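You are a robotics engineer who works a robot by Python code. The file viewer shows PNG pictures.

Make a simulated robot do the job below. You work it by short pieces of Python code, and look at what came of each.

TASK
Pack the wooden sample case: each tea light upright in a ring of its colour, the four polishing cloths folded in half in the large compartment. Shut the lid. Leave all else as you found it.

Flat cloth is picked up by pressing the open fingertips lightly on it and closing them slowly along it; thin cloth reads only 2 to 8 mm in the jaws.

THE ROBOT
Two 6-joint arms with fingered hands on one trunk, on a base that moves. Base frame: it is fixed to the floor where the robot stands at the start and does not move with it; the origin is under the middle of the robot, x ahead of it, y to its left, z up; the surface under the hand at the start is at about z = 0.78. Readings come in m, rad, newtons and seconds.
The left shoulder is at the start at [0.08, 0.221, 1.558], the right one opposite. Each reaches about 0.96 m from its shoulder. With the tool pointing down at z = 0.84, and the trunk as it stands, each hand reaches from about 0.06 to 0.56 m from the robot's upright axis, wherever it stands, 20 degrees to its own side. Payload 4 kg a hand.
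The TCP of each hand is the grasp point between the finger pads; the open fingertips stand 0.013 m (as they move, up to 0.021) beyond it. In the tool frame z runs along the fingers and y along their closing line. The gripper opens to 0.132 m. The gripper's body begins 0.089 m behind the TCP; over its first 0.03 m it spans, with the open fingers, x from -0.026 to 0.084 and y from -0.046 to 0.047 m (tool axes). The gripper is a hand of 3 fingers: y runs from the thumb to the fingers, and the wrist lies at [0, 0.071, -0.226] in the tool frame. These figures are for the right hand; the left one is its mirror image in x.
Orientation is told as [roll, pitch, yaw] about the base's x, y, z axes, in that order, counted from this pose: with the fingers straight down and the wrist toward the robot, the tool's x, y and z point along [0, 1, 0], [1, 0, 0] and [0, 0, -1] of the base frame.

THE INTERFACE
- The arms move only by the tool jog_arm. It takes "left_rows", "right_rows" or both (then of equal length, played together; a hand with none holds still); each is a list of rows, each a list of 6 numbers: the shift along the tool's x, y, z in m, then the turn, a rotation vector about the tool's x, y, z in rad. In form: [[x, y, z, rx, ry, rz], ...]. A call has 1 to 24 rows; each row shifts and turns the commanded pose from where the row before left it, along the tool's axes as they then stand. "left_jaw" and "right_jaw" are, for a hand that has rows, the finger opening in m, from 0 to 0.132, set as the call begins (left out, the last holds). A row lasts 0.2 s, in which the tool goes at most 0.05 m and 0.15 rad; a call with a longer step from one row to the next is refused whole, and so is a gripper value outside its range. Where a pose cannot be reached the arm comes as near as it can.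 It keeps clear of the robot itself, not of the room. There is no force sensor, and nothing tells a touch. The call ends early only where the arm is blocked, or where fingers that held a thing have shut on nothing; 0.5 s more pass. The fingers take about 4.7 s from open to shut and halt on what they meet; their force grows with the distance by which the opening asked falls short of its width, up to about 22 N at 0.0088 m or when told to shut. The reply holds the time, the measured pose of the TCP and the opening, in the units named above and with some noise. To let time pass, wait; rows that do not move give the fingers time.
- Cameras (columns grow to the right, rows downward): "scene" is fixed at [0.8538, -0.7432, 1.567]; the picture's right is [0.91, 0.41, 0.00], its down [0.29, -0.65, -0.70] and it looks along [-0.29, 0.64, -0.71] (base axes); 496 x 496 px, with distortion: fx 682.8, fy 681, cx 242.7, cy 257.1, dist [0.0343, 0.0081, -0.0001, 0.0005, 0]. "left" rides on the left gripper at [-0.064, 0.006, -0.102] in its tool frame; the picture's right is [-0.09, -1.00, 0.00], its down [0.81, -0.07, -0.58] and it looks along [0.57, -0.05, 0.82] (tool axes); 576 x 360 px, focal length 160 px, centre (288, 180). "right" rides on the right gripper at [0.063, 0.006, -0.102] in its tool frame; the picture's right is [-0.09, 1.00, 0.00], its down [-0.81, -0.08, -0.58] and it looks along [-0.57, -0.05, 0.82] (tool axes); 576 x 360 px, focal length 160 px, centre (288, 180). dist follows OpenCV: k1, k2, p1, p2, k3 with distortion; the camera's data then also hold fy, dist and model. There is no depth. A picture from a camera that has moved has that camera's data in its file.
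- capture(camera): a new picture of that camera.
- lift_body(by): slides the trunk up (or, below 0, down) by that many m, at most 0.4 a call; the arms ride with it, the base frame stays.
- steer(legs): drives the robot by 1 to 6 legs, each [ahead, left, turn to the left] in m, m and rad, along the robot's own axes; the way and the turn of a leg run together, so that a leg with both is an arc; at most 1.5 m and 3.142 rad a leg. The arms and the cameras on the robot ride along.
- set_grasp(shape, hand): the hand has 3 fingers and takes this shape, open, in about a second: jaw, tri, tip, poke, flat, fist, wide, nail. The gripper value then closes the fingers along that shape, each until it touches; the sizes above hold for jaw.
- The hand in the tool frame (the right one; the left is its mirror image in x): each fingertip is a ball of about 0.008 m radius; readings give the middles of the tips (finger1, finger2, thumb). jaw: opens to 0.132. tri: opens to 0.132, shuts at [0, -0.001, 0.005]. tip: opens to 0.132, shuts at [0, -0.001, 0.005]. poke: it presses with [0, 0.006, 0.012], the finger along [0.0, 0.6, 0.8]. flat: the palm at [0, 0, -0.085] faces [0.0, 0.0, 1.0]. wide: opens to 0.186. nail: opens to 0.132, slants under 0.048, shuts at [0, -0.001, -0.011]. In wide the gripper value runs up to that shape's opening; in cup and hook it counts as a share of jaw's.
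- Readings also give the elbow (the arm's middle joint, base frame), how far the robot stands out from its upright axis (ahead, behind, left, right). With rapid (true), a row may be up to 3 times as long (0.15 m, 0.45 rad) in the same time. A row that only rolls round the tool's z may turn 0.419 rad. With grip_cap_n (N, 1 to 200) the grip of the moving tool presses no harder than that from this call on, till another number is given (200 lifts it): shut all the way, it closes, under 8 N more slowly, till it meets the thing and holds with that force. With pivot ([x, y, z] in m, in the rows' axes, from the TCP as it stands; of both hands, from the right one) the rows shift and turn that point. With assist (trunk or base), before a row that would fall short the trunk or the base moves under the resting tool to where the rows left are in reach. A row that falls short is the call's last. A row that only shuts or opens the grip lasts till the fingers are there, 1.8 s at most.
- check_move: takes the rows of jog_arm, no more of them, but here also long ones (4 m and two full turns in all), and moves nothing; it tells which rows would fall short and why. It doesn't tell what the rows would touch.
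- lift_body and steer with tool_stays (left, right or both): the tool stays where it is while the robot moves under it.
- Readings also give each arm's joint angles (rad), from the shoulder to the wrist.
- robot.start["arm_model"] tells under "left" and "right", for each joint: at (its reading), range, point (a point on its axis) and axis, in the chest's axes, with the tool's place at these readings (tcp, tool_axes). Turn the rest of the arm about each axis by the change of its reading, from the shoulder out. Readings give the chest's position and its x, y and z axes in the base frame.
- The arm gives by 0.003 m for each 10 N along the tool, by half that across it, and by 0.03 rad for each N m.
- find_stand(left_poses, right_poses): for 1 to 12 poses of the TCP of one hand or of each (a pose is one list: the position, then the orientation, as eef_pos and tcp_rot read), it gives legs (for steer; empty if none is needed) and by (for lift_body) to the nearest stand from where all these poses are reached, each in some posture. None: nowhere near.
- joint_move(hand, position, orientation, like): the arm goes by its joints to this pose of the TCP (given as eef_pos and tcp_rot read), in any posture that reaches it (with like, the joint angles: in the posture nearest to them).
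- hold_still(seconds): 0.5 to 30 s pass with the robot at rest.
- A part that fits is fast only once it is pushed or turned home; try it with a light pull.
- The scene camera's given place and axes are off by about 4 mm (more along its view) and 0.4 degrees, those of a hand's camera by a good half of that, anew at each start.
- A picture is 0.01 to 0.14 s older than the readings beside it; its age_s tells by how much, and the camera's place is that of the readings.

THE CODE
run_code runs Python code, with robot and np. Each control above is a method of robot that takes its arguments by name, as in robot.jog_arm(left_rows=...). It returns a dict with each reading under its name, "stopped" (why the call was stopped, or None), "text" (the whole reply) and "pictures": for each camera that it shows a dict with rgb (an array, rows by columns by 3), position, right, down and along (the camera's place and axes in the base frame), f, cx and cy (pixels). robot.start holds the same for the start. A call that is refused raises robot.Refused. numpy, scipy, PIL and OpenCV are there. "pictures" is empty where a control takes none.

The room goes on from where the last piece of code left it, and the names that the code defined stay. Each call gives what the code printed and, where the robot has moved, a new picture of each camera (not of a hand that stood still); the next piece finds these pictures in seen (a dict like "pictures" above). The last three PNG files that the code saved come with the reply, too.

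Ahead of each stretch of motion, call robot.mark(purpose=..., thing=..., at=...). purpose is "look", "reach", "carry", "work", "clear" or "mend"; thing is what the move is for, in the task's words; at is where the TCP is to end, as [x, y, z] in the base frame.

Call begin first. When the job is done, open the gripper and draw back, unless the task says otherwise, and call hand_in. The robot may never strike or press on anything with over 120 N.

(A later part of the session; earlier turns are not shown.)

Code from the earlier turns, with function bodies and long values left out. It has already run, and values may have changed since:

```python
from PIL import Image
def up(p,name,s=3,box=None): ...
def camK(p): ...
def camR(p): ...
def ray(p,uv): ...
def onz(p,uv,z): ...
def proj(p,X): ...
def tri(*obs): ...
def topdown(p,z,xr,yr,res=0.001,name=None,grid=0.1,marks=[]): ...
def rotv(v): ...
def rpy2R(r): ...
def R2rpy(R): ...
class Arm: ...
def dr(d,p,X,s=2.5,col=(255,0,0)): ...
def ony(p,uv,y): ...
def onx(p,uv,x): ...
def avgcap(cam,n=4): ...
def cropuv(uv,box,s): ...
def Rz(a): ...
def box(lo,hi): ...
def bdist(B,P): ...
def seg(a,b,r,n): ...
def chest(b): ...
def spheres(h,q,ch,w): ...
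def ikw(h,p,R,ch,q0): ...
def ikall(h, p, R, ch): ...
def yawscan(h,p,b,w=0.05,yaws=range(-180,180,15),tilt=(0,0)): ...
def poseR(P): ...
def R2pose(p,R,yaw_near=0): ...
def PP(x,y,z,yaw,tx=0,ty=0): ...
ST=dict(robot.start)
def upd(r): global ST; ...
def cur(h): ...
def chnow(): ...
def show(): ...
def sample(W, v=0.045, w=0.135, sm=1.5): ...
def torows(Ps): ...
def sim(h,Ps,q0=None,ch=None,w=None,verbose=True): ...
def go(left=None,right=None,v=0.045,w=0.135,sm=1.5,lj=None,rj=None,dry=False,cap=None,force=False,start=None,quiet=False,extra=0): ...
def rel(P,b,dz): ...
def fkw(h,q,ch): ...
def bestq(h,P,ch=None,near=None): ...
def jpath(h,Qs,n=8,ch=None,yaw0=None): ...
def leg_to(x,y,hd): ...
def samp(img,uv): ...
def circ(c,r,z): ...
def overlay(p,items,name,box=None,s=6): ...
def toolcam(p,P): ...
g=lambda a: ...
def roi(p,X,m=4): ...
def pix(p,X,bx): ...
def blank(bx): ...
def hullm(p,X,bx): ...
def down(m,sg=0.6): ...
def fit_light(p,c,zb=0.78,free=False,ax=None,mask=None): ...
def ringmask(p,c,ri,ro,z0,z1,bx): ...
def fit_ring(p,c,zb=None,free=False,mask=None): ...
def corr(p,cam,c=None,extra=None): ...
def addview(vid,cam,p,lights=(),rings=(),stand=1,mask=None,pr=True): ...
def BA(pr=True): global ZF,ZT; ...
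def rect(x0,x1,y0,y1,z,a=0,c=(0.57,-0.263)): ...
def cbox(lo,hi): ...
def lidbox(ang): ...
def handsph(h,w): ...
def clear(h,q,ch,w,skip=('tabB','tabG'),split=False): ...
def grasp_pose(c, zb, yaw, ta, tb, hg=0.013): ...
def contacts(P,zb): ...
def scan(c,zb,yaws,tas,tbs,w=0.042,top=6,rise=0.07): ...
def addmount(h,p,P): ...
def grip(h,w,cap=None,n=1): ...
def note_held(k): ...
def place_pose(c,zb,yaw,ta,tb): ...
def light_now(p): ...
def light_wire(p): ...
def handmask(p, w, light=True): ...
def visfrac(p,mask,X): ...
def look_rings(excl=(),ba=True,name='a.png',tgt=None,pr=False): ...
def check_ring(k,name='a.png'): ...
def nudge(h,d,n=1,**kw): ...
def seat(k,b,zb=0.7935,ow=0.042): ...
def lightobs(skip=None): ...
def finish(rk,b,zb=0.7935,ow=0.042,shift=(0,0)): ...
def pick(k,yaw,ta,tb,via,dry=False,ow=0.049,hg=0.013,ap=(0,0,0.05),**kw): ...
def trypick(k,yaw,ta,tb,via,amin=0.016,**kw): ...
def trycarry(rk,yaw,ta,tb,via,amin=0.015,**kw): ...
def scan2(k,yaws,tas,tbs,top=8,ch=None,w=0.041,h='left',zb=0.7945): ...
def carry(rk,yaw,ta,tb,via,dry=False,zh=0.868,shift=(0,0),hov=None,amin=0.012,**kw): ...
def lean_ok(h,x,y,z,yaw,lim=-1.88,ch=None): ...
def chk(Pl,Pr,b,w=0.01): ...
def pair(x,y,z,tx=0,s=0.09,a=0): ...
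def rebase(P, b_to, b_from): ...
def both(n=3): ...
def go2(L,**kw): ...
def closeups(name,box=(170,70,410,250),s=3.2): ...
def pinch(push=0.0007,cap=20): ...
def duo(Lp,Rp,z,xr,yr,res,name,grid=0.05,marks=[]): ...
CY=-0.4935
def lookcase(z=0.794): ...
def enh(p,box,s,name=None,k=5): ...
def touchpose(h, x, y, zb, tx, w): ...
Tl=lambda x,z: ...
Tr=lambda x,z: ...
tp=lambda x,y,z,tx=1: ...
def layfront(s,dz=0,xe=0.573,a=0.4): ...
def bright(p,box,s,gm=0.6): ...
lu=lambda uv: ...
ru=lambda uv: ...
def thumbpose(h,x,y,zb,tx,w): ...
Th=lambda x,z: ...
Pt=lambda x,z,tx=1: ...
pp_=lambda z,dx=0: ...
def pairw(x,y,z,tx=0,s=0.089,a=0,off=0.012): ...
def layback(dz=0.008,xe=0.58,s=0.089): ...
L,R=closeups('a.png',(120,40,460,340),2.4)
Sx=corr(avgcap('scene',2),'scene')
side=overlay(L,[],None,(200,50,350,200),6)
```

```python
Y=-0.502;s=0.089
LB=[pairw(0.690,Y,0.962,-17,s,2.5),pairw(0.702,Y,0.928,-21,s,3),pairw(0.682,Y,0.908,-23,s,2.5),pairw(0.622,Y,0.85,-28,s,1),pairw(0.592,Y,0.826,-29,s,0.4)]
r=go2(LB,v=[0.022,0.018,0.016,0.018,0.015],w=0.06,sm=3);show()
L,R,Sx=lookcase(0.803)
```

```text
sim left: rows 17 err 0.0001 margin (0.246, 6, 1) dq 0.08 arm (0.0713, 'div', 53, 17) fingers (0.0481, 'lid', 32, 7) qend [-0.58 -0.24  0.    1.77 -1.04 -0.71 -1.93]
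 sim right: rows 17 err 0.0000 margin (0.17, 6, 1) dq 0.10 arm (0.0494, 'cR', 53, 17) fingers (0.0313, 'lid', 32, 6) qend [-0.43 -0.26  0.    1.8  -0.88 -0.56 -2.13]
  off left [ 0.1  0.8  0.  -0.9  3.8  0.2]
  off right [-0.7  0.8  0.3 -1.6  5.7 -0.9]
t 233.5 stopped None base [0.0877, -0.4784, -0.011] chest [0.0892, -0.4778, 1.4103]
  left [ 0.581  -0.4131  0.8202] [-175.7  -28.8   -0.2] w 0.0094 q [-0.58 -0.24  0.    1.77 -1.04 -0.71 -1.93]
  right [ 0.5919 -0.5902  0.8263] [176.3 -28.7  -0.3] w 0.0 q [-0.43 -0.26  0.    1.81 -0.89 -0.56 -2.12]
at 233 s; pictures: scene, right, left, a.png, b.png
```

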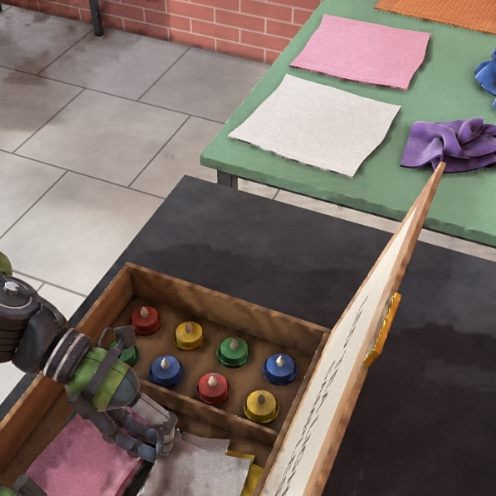

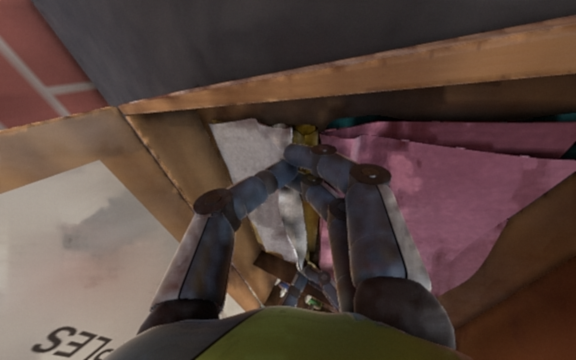

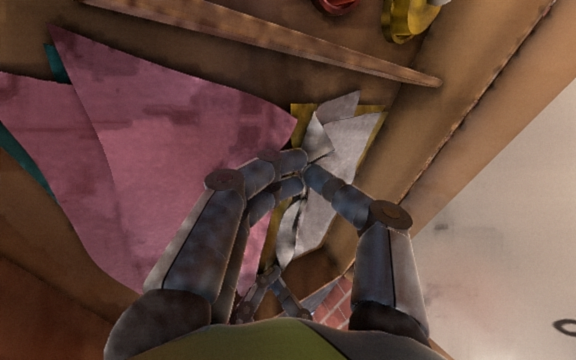

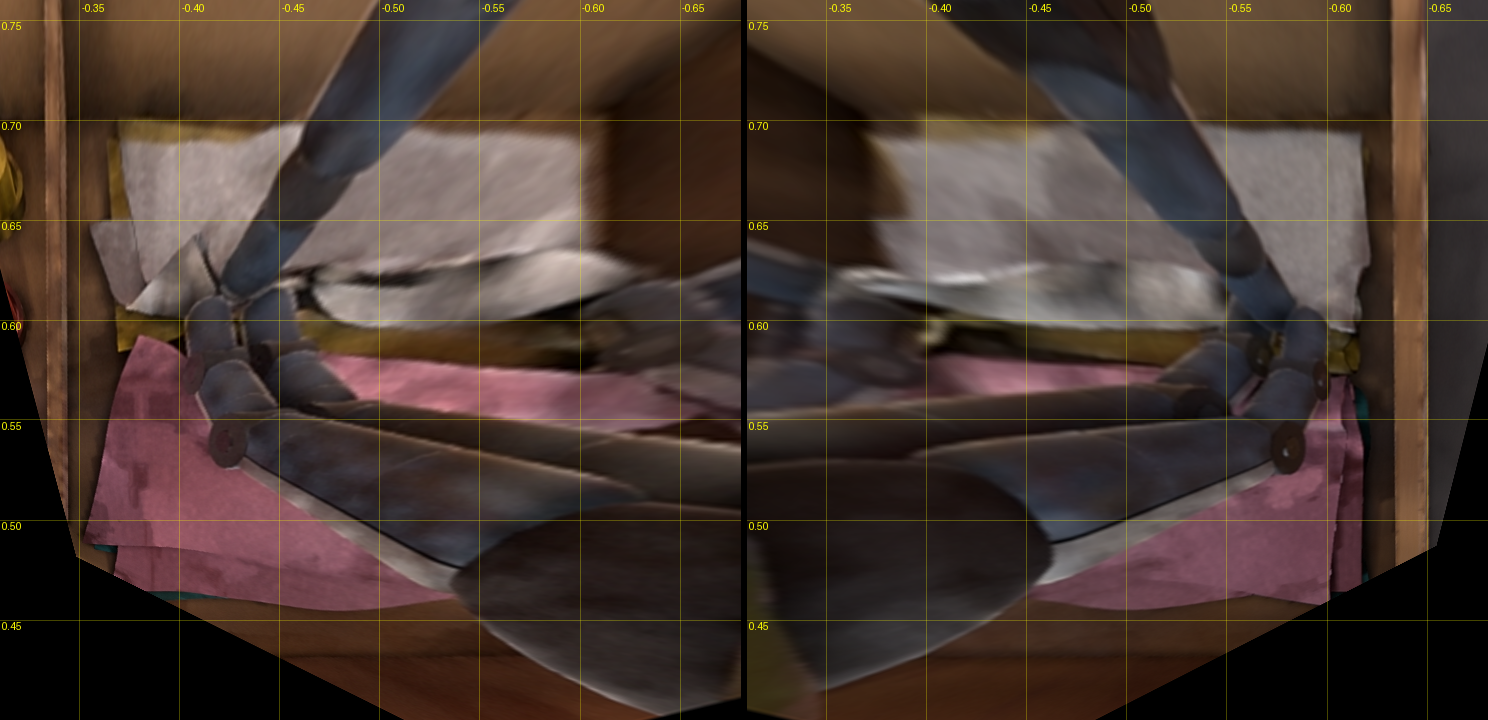

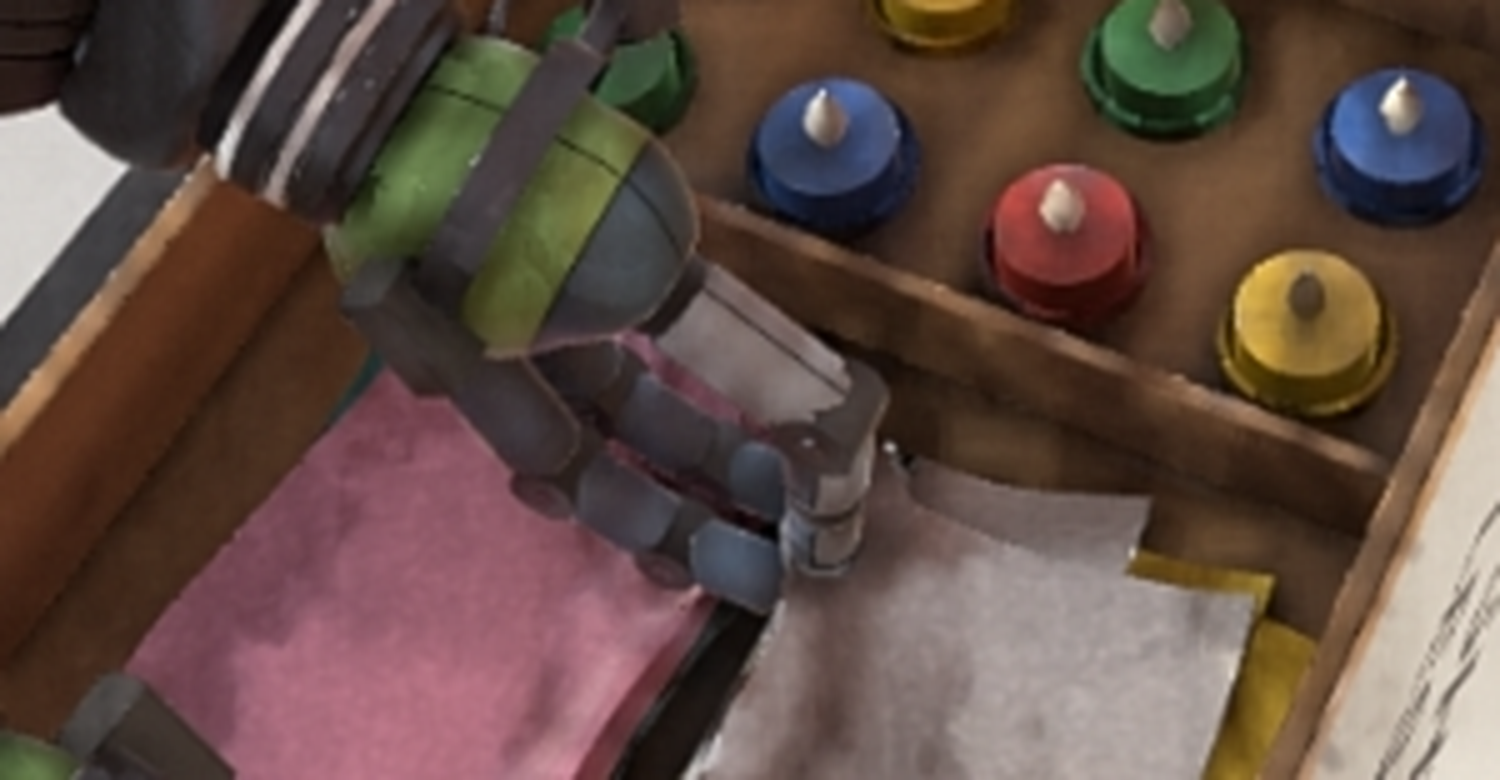

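```python
L,R=both(4);Sx=corr(avgcap('scene',4),'scene')
a=overlay(L,[],None,(275,70,405,200),6);b=overlay(R,[],None,(195,95,325,225),6);K=Image.new('RGB',(a.width*2,a.height));K.paste(a,(0,0));K.paste(b,(a.width,0));K.save('a.png')
up(Sx,'b.png',9,(150,410,280,496))
print('bottom',tri((Sx,(229.6,439.4)),(L,(360,90))),'top',tri((Sx,(251,459.4)),(L,(384,113))))
```

```text
bottom (array([ 0.657 , -0.3551,  0.7952]), [0.0, 0.0]) top (array([ 0.6943, -0.3716,  0.8029]), [0.0012, 0.0012])
at 233 s; pictures: a.png, b.png
```

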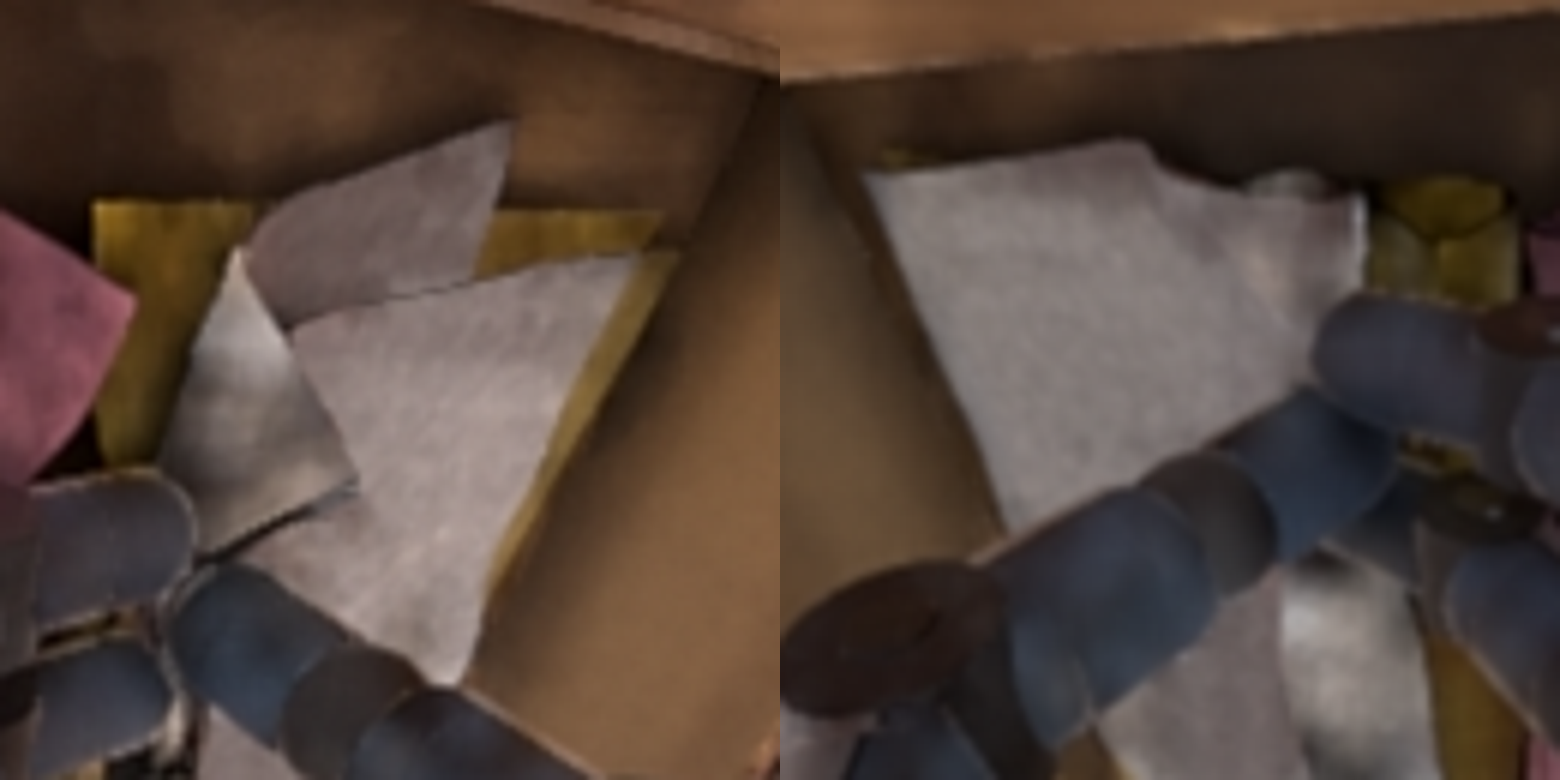

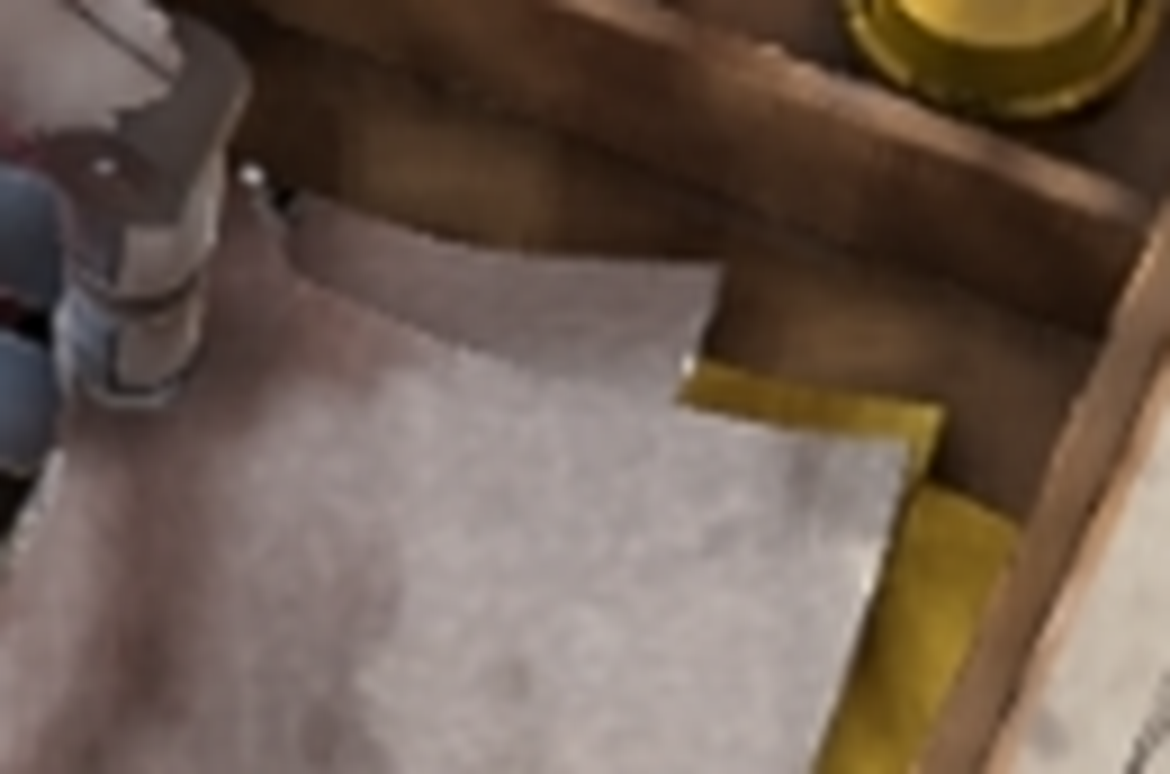

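```python
robot.mark(purpose="mend",thing="white polishing cloth",at=[0.60,-0.88,0.80])
LU=[pairw(0.62,Y,0.868,-24,s,0.4),pairw(0.645,Y,0.93,-15,s,0.4),pairw(0.655,Y,1.005,-8,s,0.4)]
r=go2(LU,v=[0.018,0.022,0.025],w=0.07,sm=2);show()
L,R=closeups('a.png',(120,40,460,340),2.4)
Sx=corr(avgcap('scene',2),'scene');up(Sx,'b.png',4,(80,260,330,496))
```

```text
sim left: rows 12 err 0.0001 margin (0.259, 6, 12) dq 0.11 arm (0.0715, 'div', 53, 0) fingers (0.0519, 'div', 16, 0) qend [-0.4   0.19  0.    2.01 -0.35 -1.43 -2.74]
 sim right: rows 12 err 0.0001 margin (0.146, 6, 12) dq 0.11 arm (0.0498, 'cR', 53, 0) fingers (0.0338, 'cR', 13, 0) qend [-0.29  0.19  0.    2.01 -0.25 -1.4  -2.86]
  off left [-0.7  0.5  0.1 -0.9 -5.7 -0.1]
  off right [-0.7  0.4  0.1 -1.3 -3.5  3.2]
t 236.3 stopped None base [0.0877, -0.4784, -0.011] chest [0.0898, -0.4779, 1.4103]
  left [ 0.6418 -0.4134  1.0034] [-175.7   -8.3   -0.1] w 0.0094 q [-0.4   0.17  0.    2.02 -0.35 -1.42 -2.74]
  right [ 0.6549 -0.5906  1.0051] [176.3  -8.2   0.1] w 0.0 q [-0.3   0.18  0.    2.02 -0.26 -1.4  -2.85]
at 238 s; pictures: scene, right, left, a.png, b.png
```

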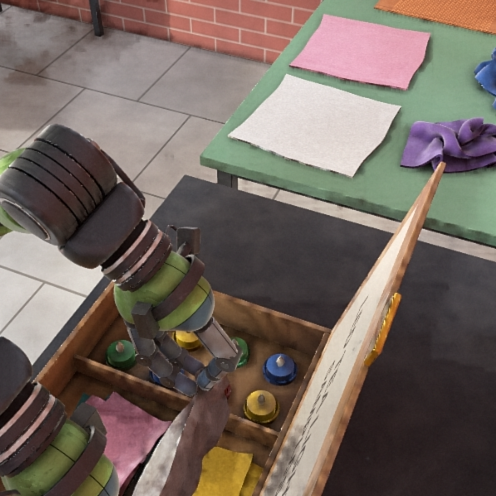

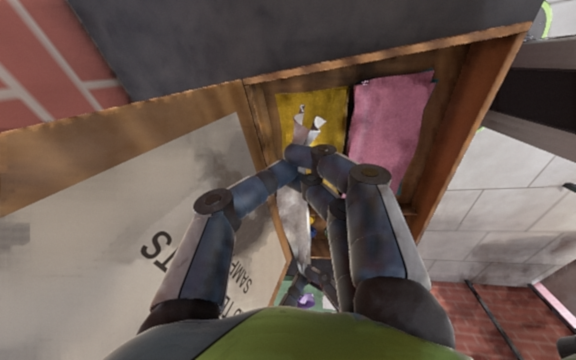

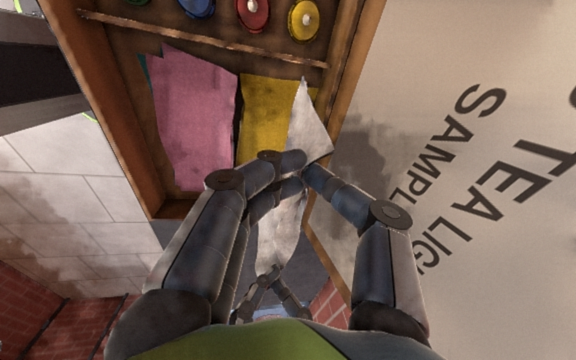

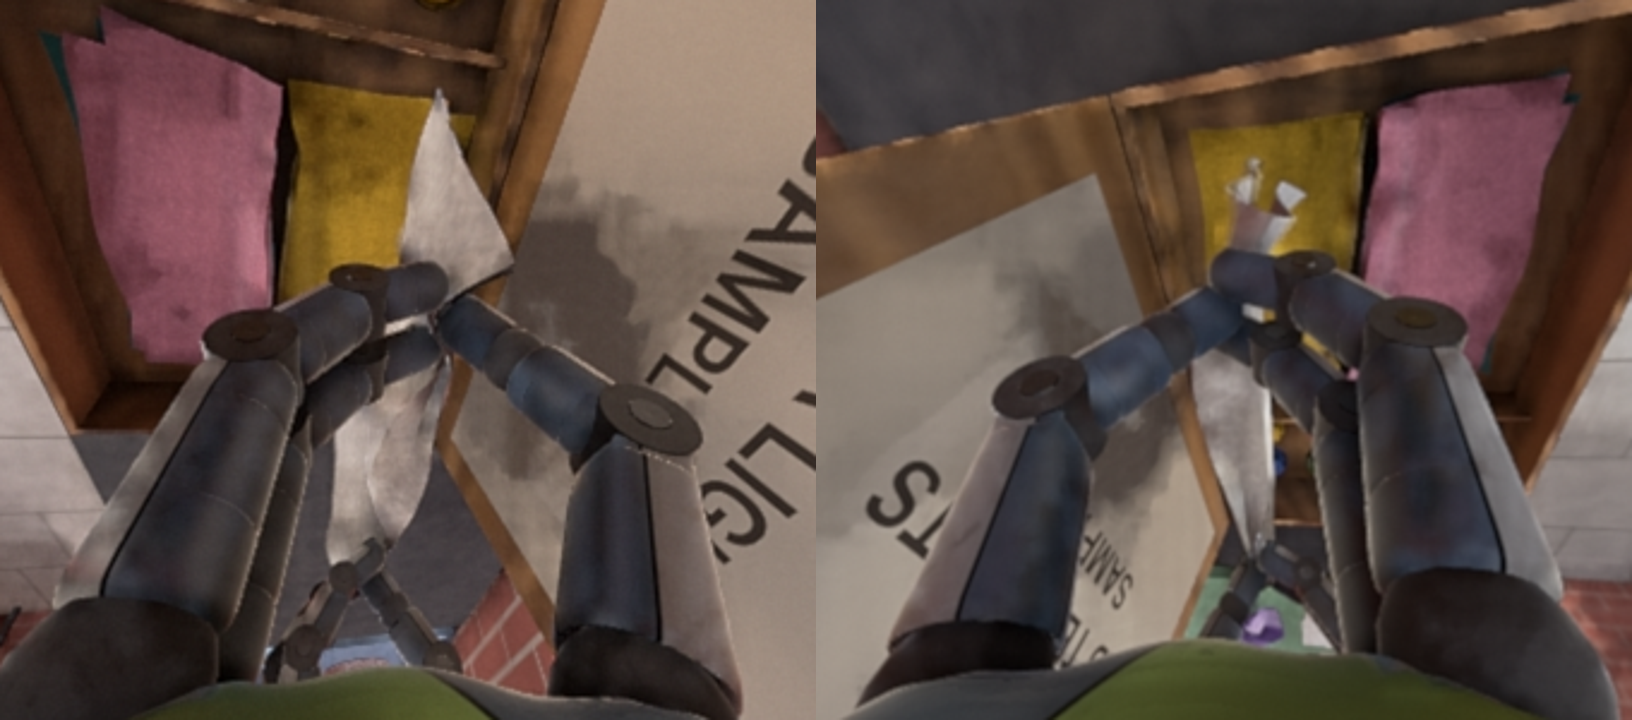

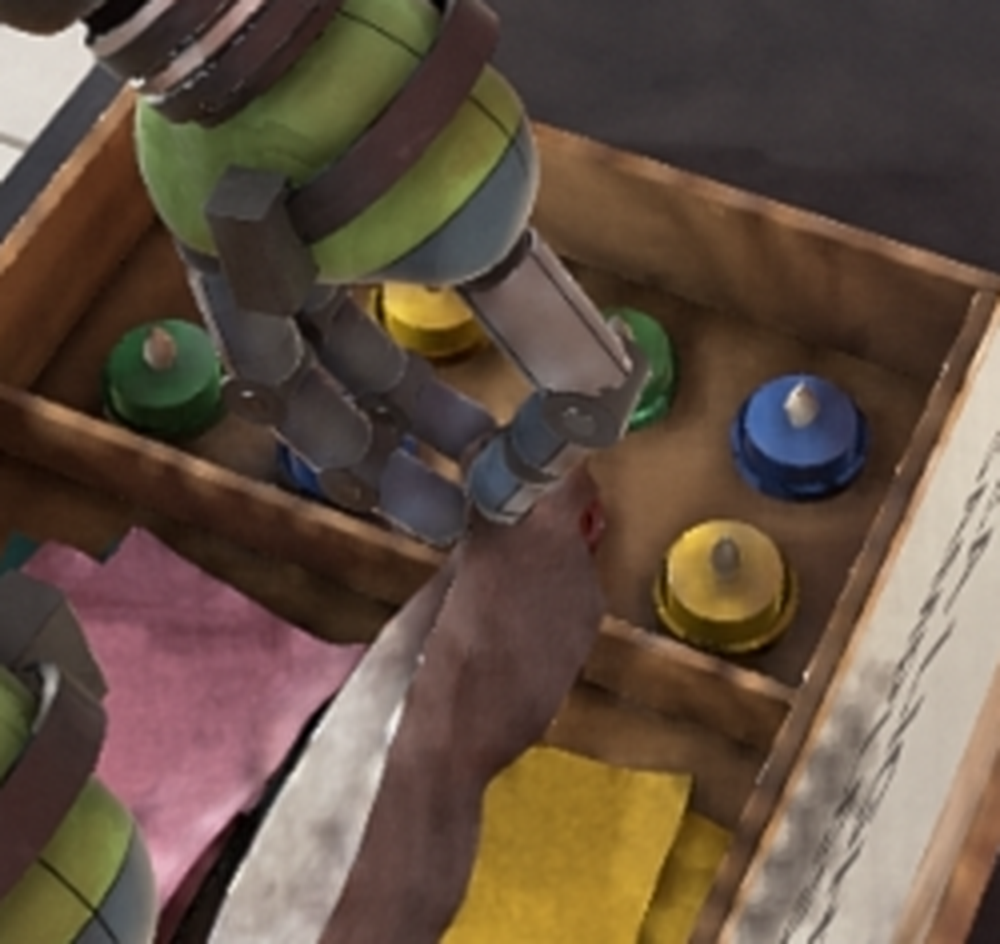

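```python
r=upd(robot.steer(legs=[leg_to(0.088,-0.875,0)]));show()
YT=ST['robot x, y, heading'][1]-0.006
def pw2(x,y,zl,zr,tx,a=0.0):
    l,r_=pairw(x,y,zl,tx,s,a);r_=r_.copy();r_[2]=zr;return l,r_
LT=[pw2(0.70,YT,0.94,0.945,-8),pw2(0.705,YT,0.90,0.905,-10),pw2(0.675,YT,0.88,0.892,-12),pw2(0.645,YT,0.872,0.886,-12)]
if not r['stopped']:
    r=go2(LT,v=[0.028,0.02,0.015,0.015],w=0.07,sm=2);show()
    L,R=closeups('b.png',(150,30,430,280),2.8);duo(L,R,0.783,(0.52,0.82),(YT-0.17,YT+0.17),0.0005,'a.png')
```

```text
t 240.6 stopped None base [0.0837, -0.8798, -0.001] chest [0.0898, -0.8777, 1.4103]
  left [ 0.6409 -0.8068  1.0033] [-174.9   -8.3   -0.1] w 0.0094 q [-0.4   0.17  0.    2.02 -0.36 -1.42 -2.74]
  right [ 0.656  -0.9836  1.0056] [177.   -8.1   0.1] w 0.0 q [-0.3   0.18  0.    2.02 -0.26 -1.4  -2.85]
 sim left: rows 12 err 0.0001 margin (0.26, 6, 1) dq 0.08 arm (0.116, 'lid', 53, 6) fingers (0.1272, 'cR', 16, 11) qend [-0.39  0.    0.    1.8  -0.42 -0.99 -2.59]
 sim right: rows 12 err 0.0001 margin (0.154, 6, 1) dq 0.08 arm (0.181, 'tabB', 50, 12) fingers (0.2602, 'wall', 45, 5) qend [-0.34  0.02  0.    1.83 -0.37 -1.01 -2.67]
  off left [ 0.1 -1.3  0.4  0.3  1.  -0.8]
  off right [ 0.7 -1.4 -0.1  1.9 -0.2 -1.5]
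t 243.5 stopped None base [0.0837, -0.8801, -0.001] chest [0.0897, -0.8799, 1.4103]
  left [ 0.6334 -0.7989  0.8699] [-176.   -11.9   -0. ] w 0.0094 q [-0.4  -0.    0.    1.81 -0.42 -0.99 -2.59]
  right [ 0.6457 -0.9762  0.8859] [176.1 -12.   -0.1] w 0.0 q [-0.34  0.01  0.    1.83 -0.37 -1.01 -2.66]
at 244 s; pictures: scene, right, left, b.png, a.png
```

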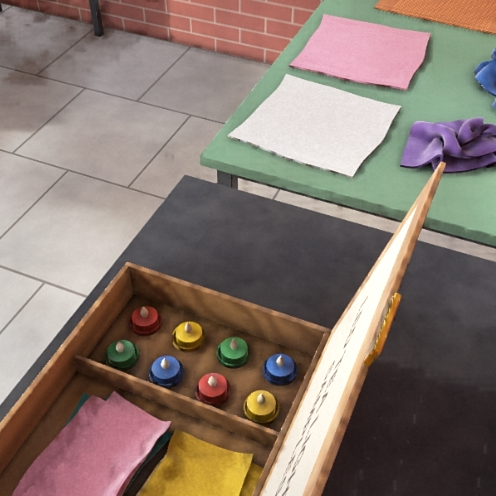

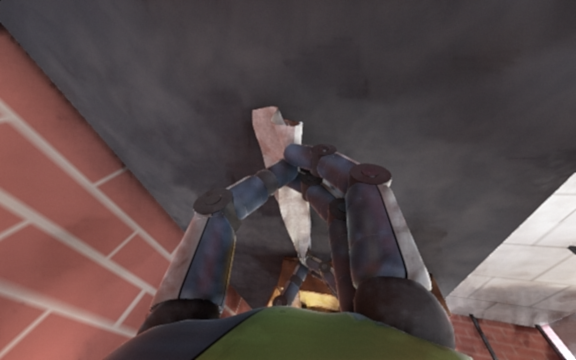

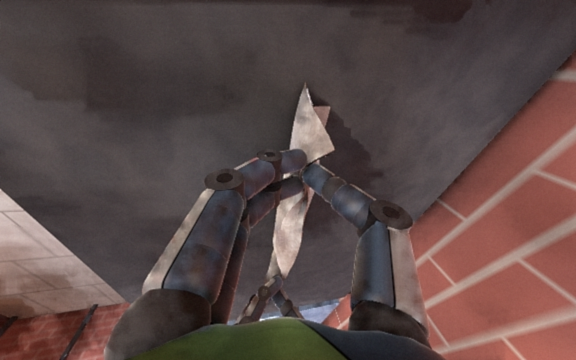

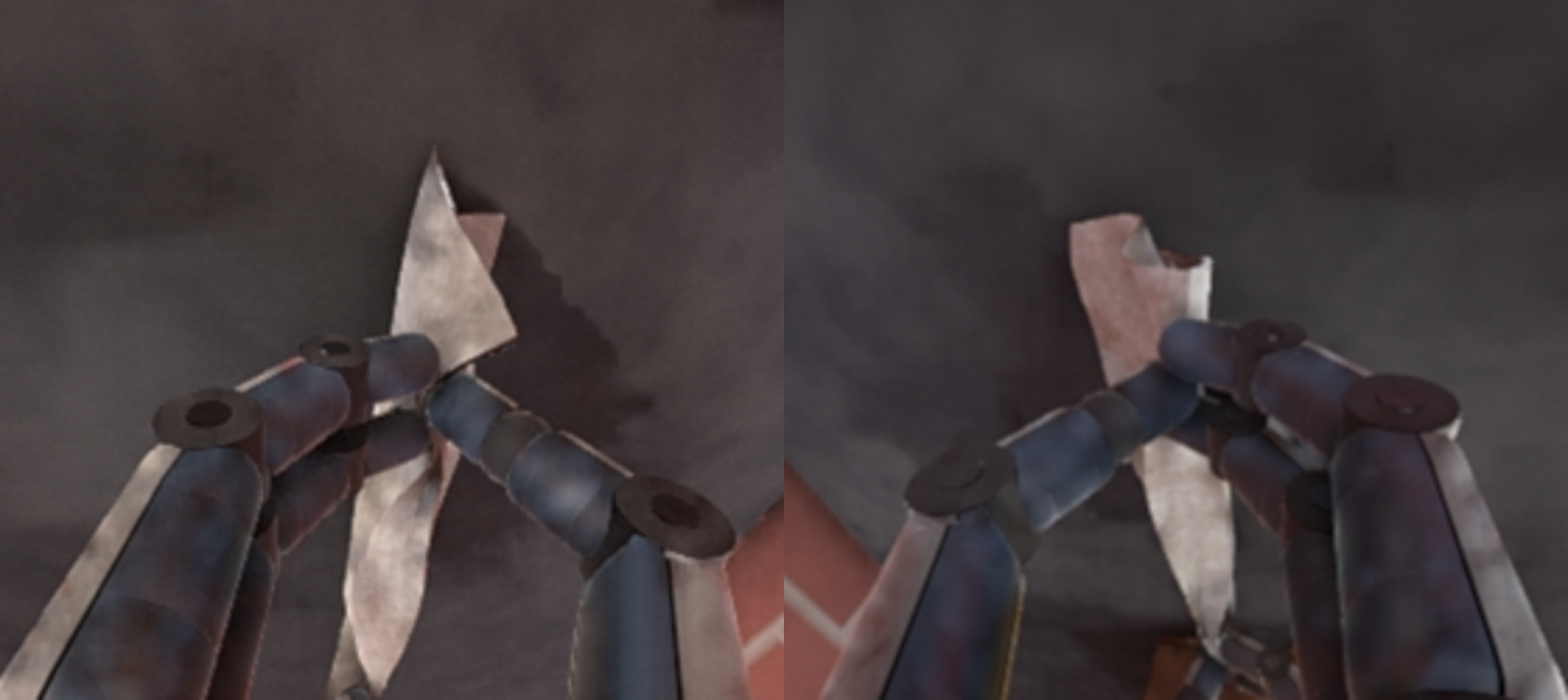

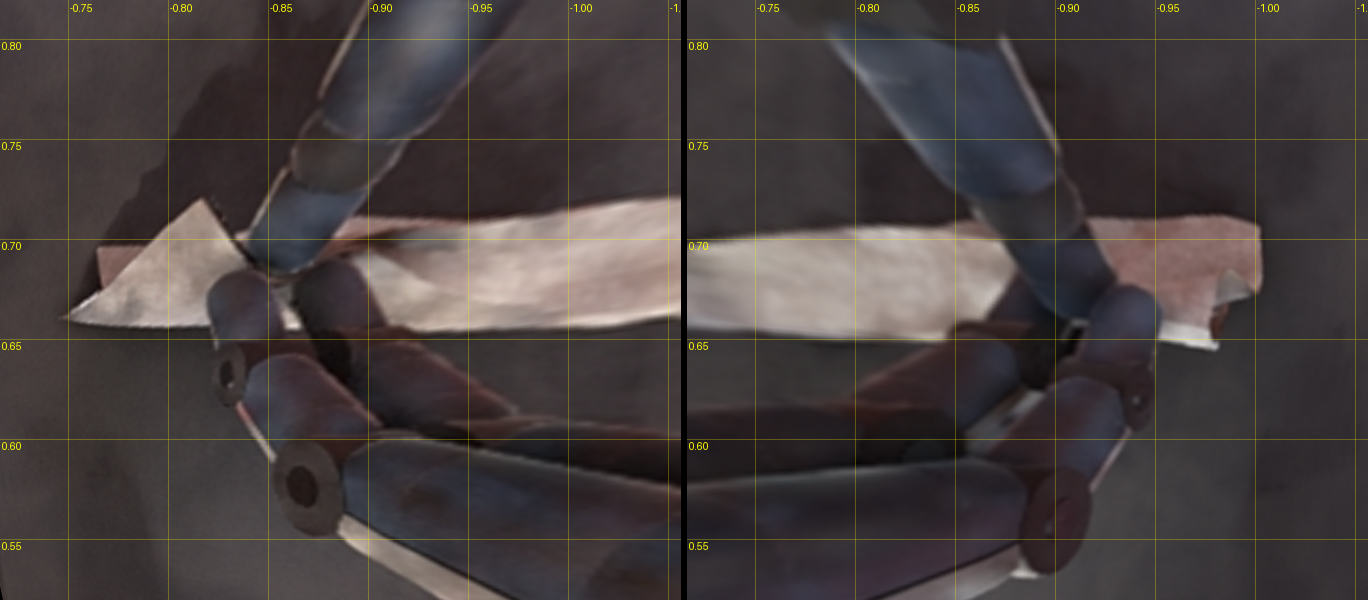

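```python
def pw3(xl,xr,zl,zr,tx):
    l,_=pairw(xl,YT,zl,tx,s,0);_,r_=pairw(xr,YT,zr,tx,s,0);return l,r_
r=go2([pw3(0.638,0.640,0.832,0.835,-8),pw3(0.620,0.625,0.808,0.808,-8),pw3(0.596,0.604,0.803,0.803,-8)],v=[0.018,0.014,0.012],w=0.07,sm=1.5);show()
L,R=closeups('b.png',(150,30,430,280),2.8);duo(L,R,0.783,(0.52,0.82),(YT-0.17,YT+0.17),0.0005,'a.png')
```

```text
sim left: rows 9 err 0.0002 margin (0.408, 6, 1) dq 0.04 arm (0.0802, 'cR', 53, 9) fingers (0.1253, 'cR', 29, 8) qend [-0.43 -0.09  0.    1.72 -0.45 -0.91 -2.5 ]
 sim right: rows 9 err 0.0002 margin (0.336, 6, 1) dq 0.05 arm (0.1006, 'tabB', 50, 9) fingers (0.2967, 'cR', 29, 9) qend [-0.37 -0.06  0.    1.69 -0.41 -0.89 -2.56]
  off left [ 0.3 -0.2 -0.1 -0.9 -1.7  0.2]
  off right [-0.2 -0.  -0.   0.9 -1.7  0.8]
t 246.0 stopped None base [0.0837, -0.8801, -0.001] chest [0.0895, -0.8798, 1.4103]
  left [ 0.5844 -0.7978  0.8012] [-176.1   -8.1    0. ] w 0.0088 q [-0.43 -0.1   0.    1.72 -0.46 -0.9  -2.49]
  right [ 0.6038 -0.9748  0.803 ] [176.   -8.1   0. ] w 0.0 q [-0.37 -0.06  0.    1.7  -0.42 -0.88 -2.56]
at 246 s; pictures: scene, right, left, b.png, a.png
```

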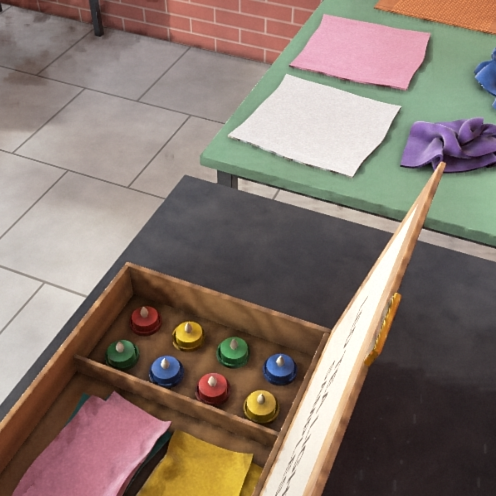

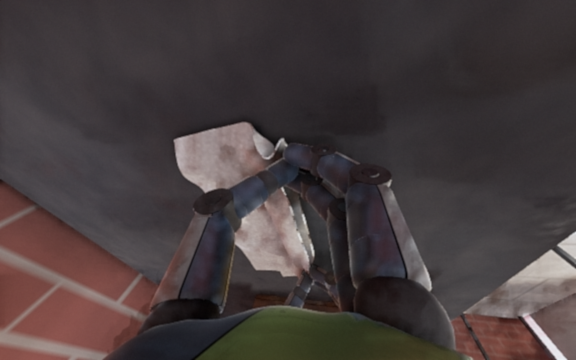

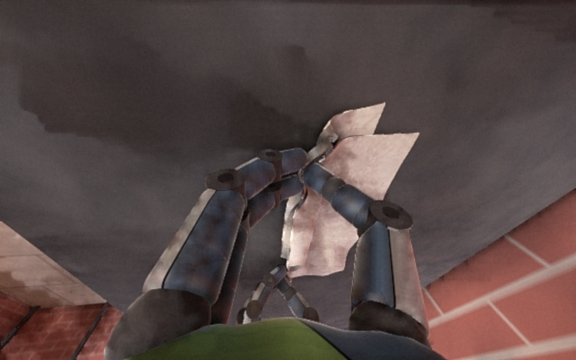

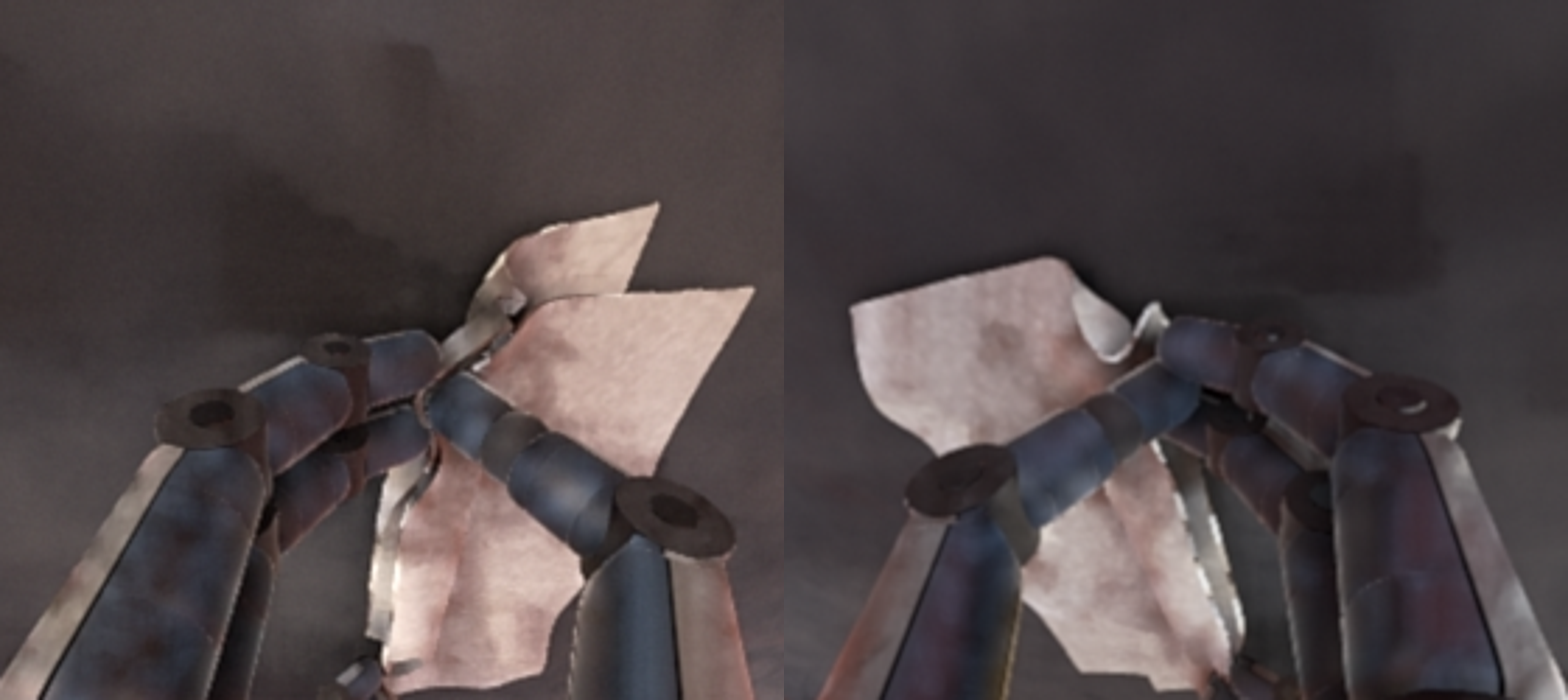

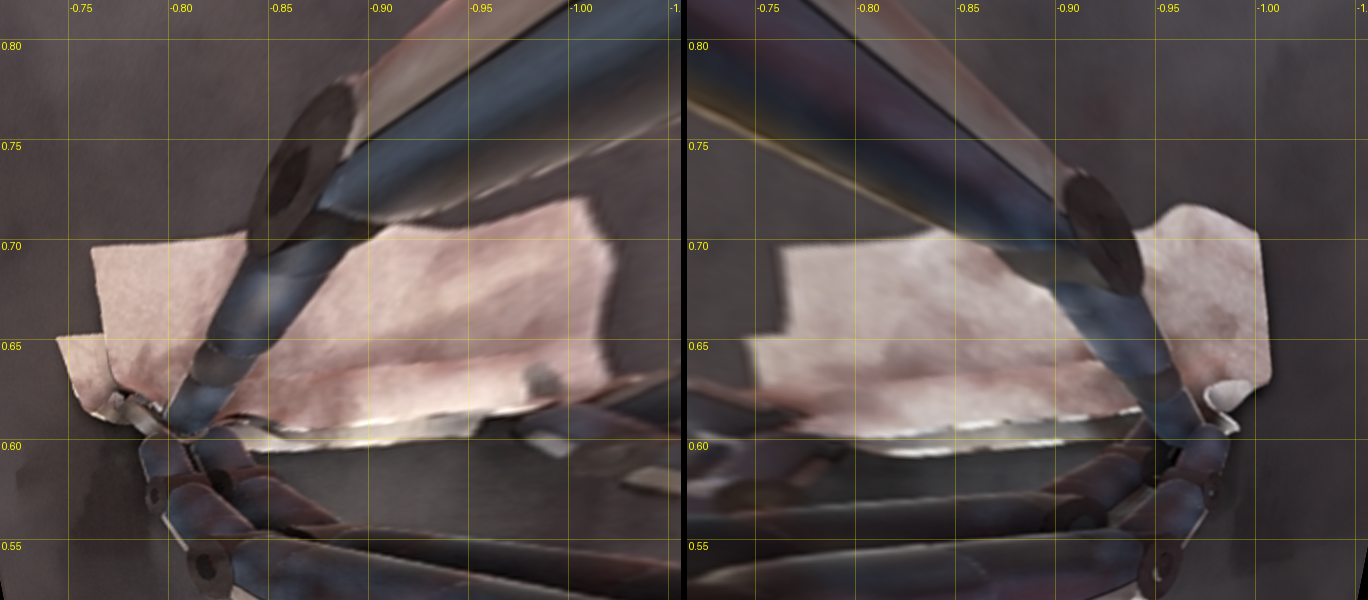

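```python
grip('both',0.030)
r=go2([pair(0.593,YT,0.838,-6,s,0.5),pair(0.63,YT,0.856,-2,s,1),pair(0.672,YT,0.85,2,s,1.5)],v=[0.015,0.02,0.02],w=0.07,sm=1.5);show()
L,R=closeups('b.png',(130,50,450,300),2.5);duo(L,R,0.783,(0.52,0.80),(YT-0.17,YT+0.17),0.00045,'a.png')
```

```text
grip [0.0299, 0.0294] None 247.0
 sim left: rows 9 err 0.0001 margin (0.305, 6, 9) dq 0.07 arm (0.0801, 'cR', 53, 0) fingers (0.1258, 'cR', 29, 1) qend [-0.32  0.22  0.    1.53 -0.27 -1.15 -2.7 ]
 sim right: rows 9 err 0.0001 margin (0.215, 6, 9) dq 0.07 arm (0.1003, 'tabB', 50, 0) fingers (0.2734, 'wall', 45, 9) qend [-0.28  0.22  0.    1.54 -0.22 -1.13 -2.79]
  off left [-0.3 -0.1  0.2 -1.5  2.2 -0.4]
  off right [-0.2 -0.3  0.4 -4.9  0.2 -0.6]
t 249.4 stopped None base [0.0837, -0.8801, -0.001] chest [0.0901, -0.8799, 1.4103]
  left [ 0.6694 -0.7969  0.8502] [-174.6    2.1    0. ] w 0.0302 q [-0.32  0.22  0.    1.54 -0.28 -1.15 -2.7 ]
  right [ 0.6741 -0.9751  0.8504] [177.2   2.    0. ] w 0.0299 q [-0.28  0.22  0.    1.55 -0.23 -1.13 -2.78]
at 249 s; pictures: scene, right, left, b.png, a.png
```

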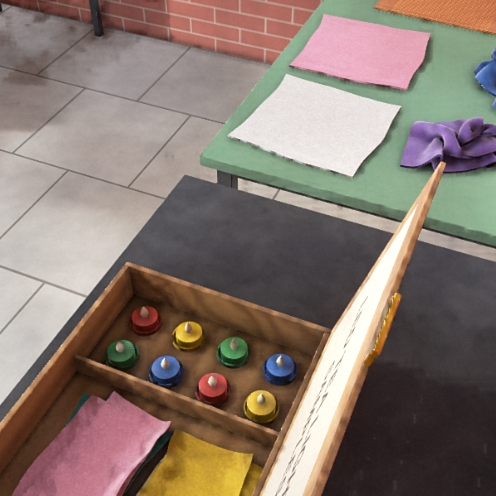

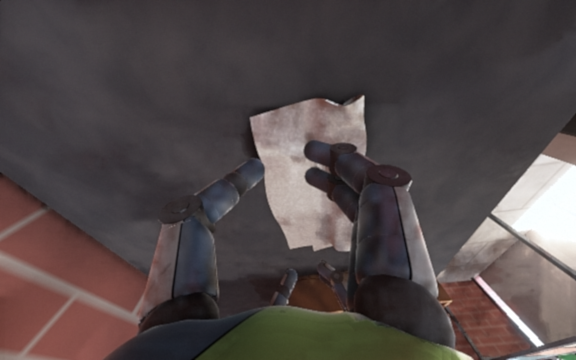

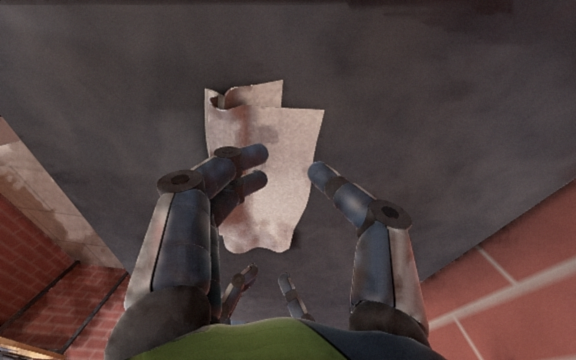

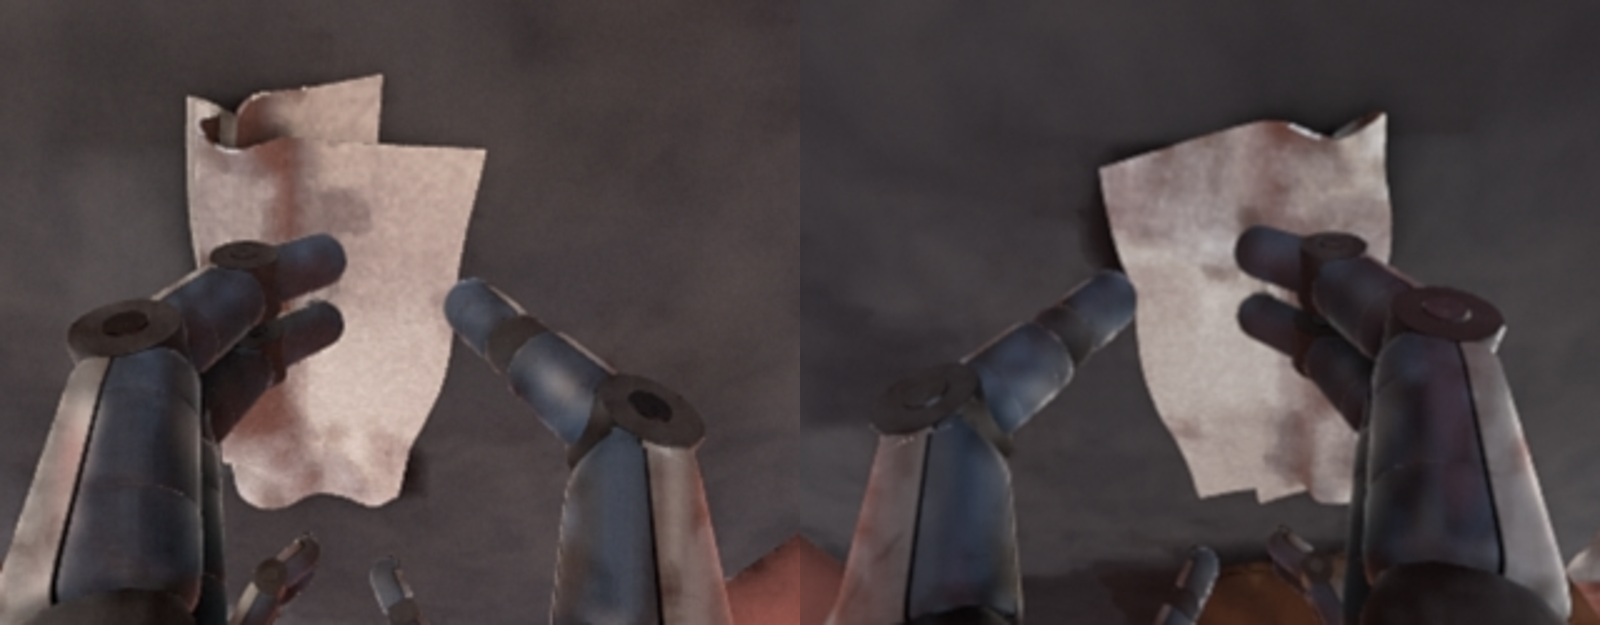

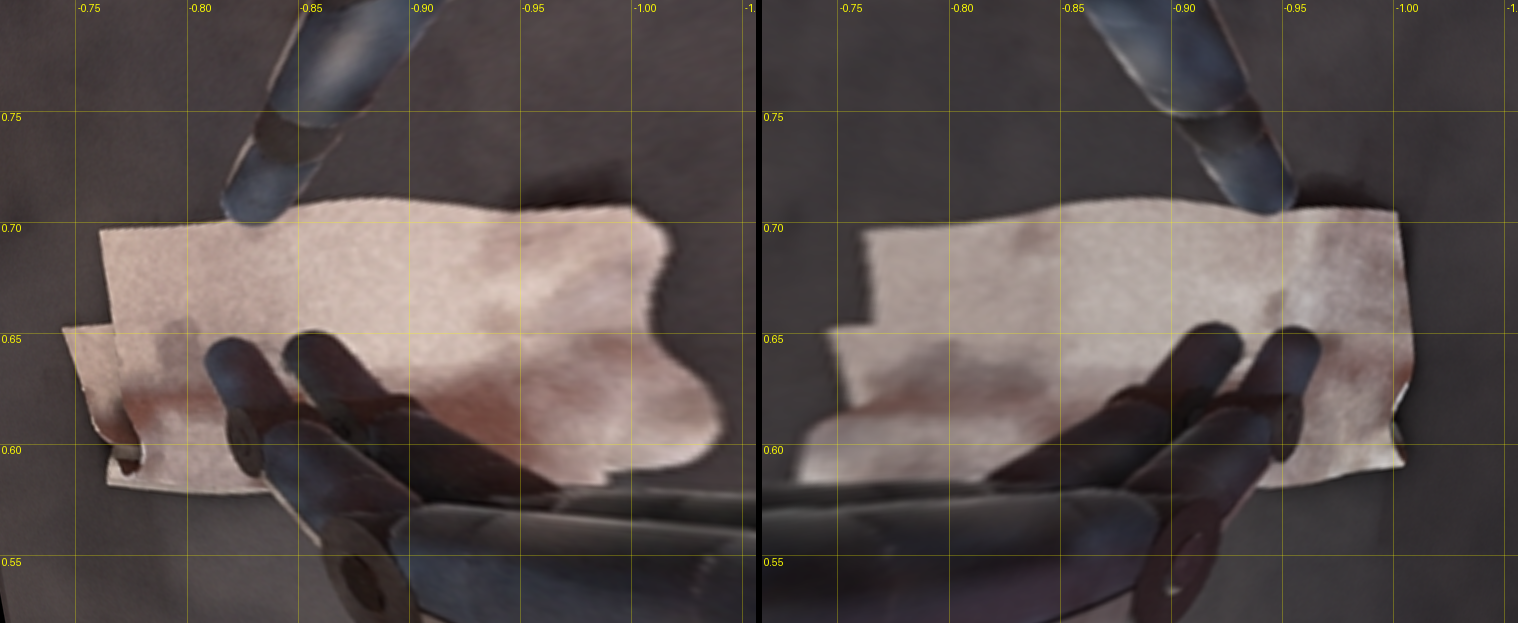

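```python
def thpair(xl,xr,z,tx,w=0.04,yl=-0.793,yr=-0.970,a=1.5):
    out=[]
    for P,x,y in zip(pair(0.7,YT,0.8,tx,s,a),(xl,xr),(yl,yr)):
        P=P.copy();P[:3]=np.array([x,y,z])-poseR(P)@np.array([0,-(w/2+0.009),0.004]);out.append(P)
    return tuple(out)
r=go2([thpair(0.688,0.697,0.812,15),thpair(0.688,0.697,0.798,16),thpair(0.688,0.697,0.7892,16)],v=[0.02,0.008,0.005],w=0.06,sm=1,lj=0.04,rj=0.04);show()
print(ST['left_fingertips'],ST['right_fingertips'])
for h in('left','right'): print(h,(cur(h)[:3]+poseR(cur(h))@np.array(ST[h+'_fingertips'][2])).round(4))
L,R=closeups('b.png',(170,70,410,250),3.2);duo(L,R,0.783,(0.52,0.80),(YT-0.17,YT+0.17),0.00045,'a.png')
```

```text
sim left: rows 9 err 0.0001 margin (0.256, 6, 5) dq 0.06 arm (0.0795, 'cR', 53, 9) fingers (0.1257, 'lid', 45, 6) qend [-0.28  0.36  0.    1.23 -0.18 -1.2  -2.74]
 sim right: rows 9 err 0.0001 margin (0.189, 6, 5) dq 0.07 arm (0.093, 'tabB', 48, 9) fingers (0.2652, 'wall', 45, 8) qend [-0.27  0.38  0.    1.2  -0.15 -1.18 -2.81]
  off left [ 1.4  0.2  1.9  4.3 -7.8  3.3]
  off right [ 0.9  0.3  1.7  0.9 -6.5  1.5]
t 251.6 stopped None base [0.0837, -0.8802, -0.001] chest [0.0899, -0.88, 1.4105]
  left [ 0.6628 -0.7955  0.8029] [-174.3   15.5    0.6] w 0.0398 q [-0.28  0.35  0.    1.24 -0.18 -1.2  -2.73]
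  right [ 0.6712 -0.9684  0.8027] [177.6  15.6   0.5] w 0.04 q [-0.27  0.37  0.    1.21 -0.16 -1.18 -2.8 ]
[[-0.0118, 0.0276, 0.005], [0.0125, 0.0278, 0.0054], [0.0, -0.0278, 0.0045]] [[0.0129, 0.0279, 0.0052], [-0.0122, 0.0283, 0.0046], [0.0, -0.0288, 0.0041]]
left [ 0.6882 -0.7928  0.7911]
right [ 0.6978 -0.9697  0.791 ]
at 252 s; pictures: scene, right, left, b.png, a.png
```

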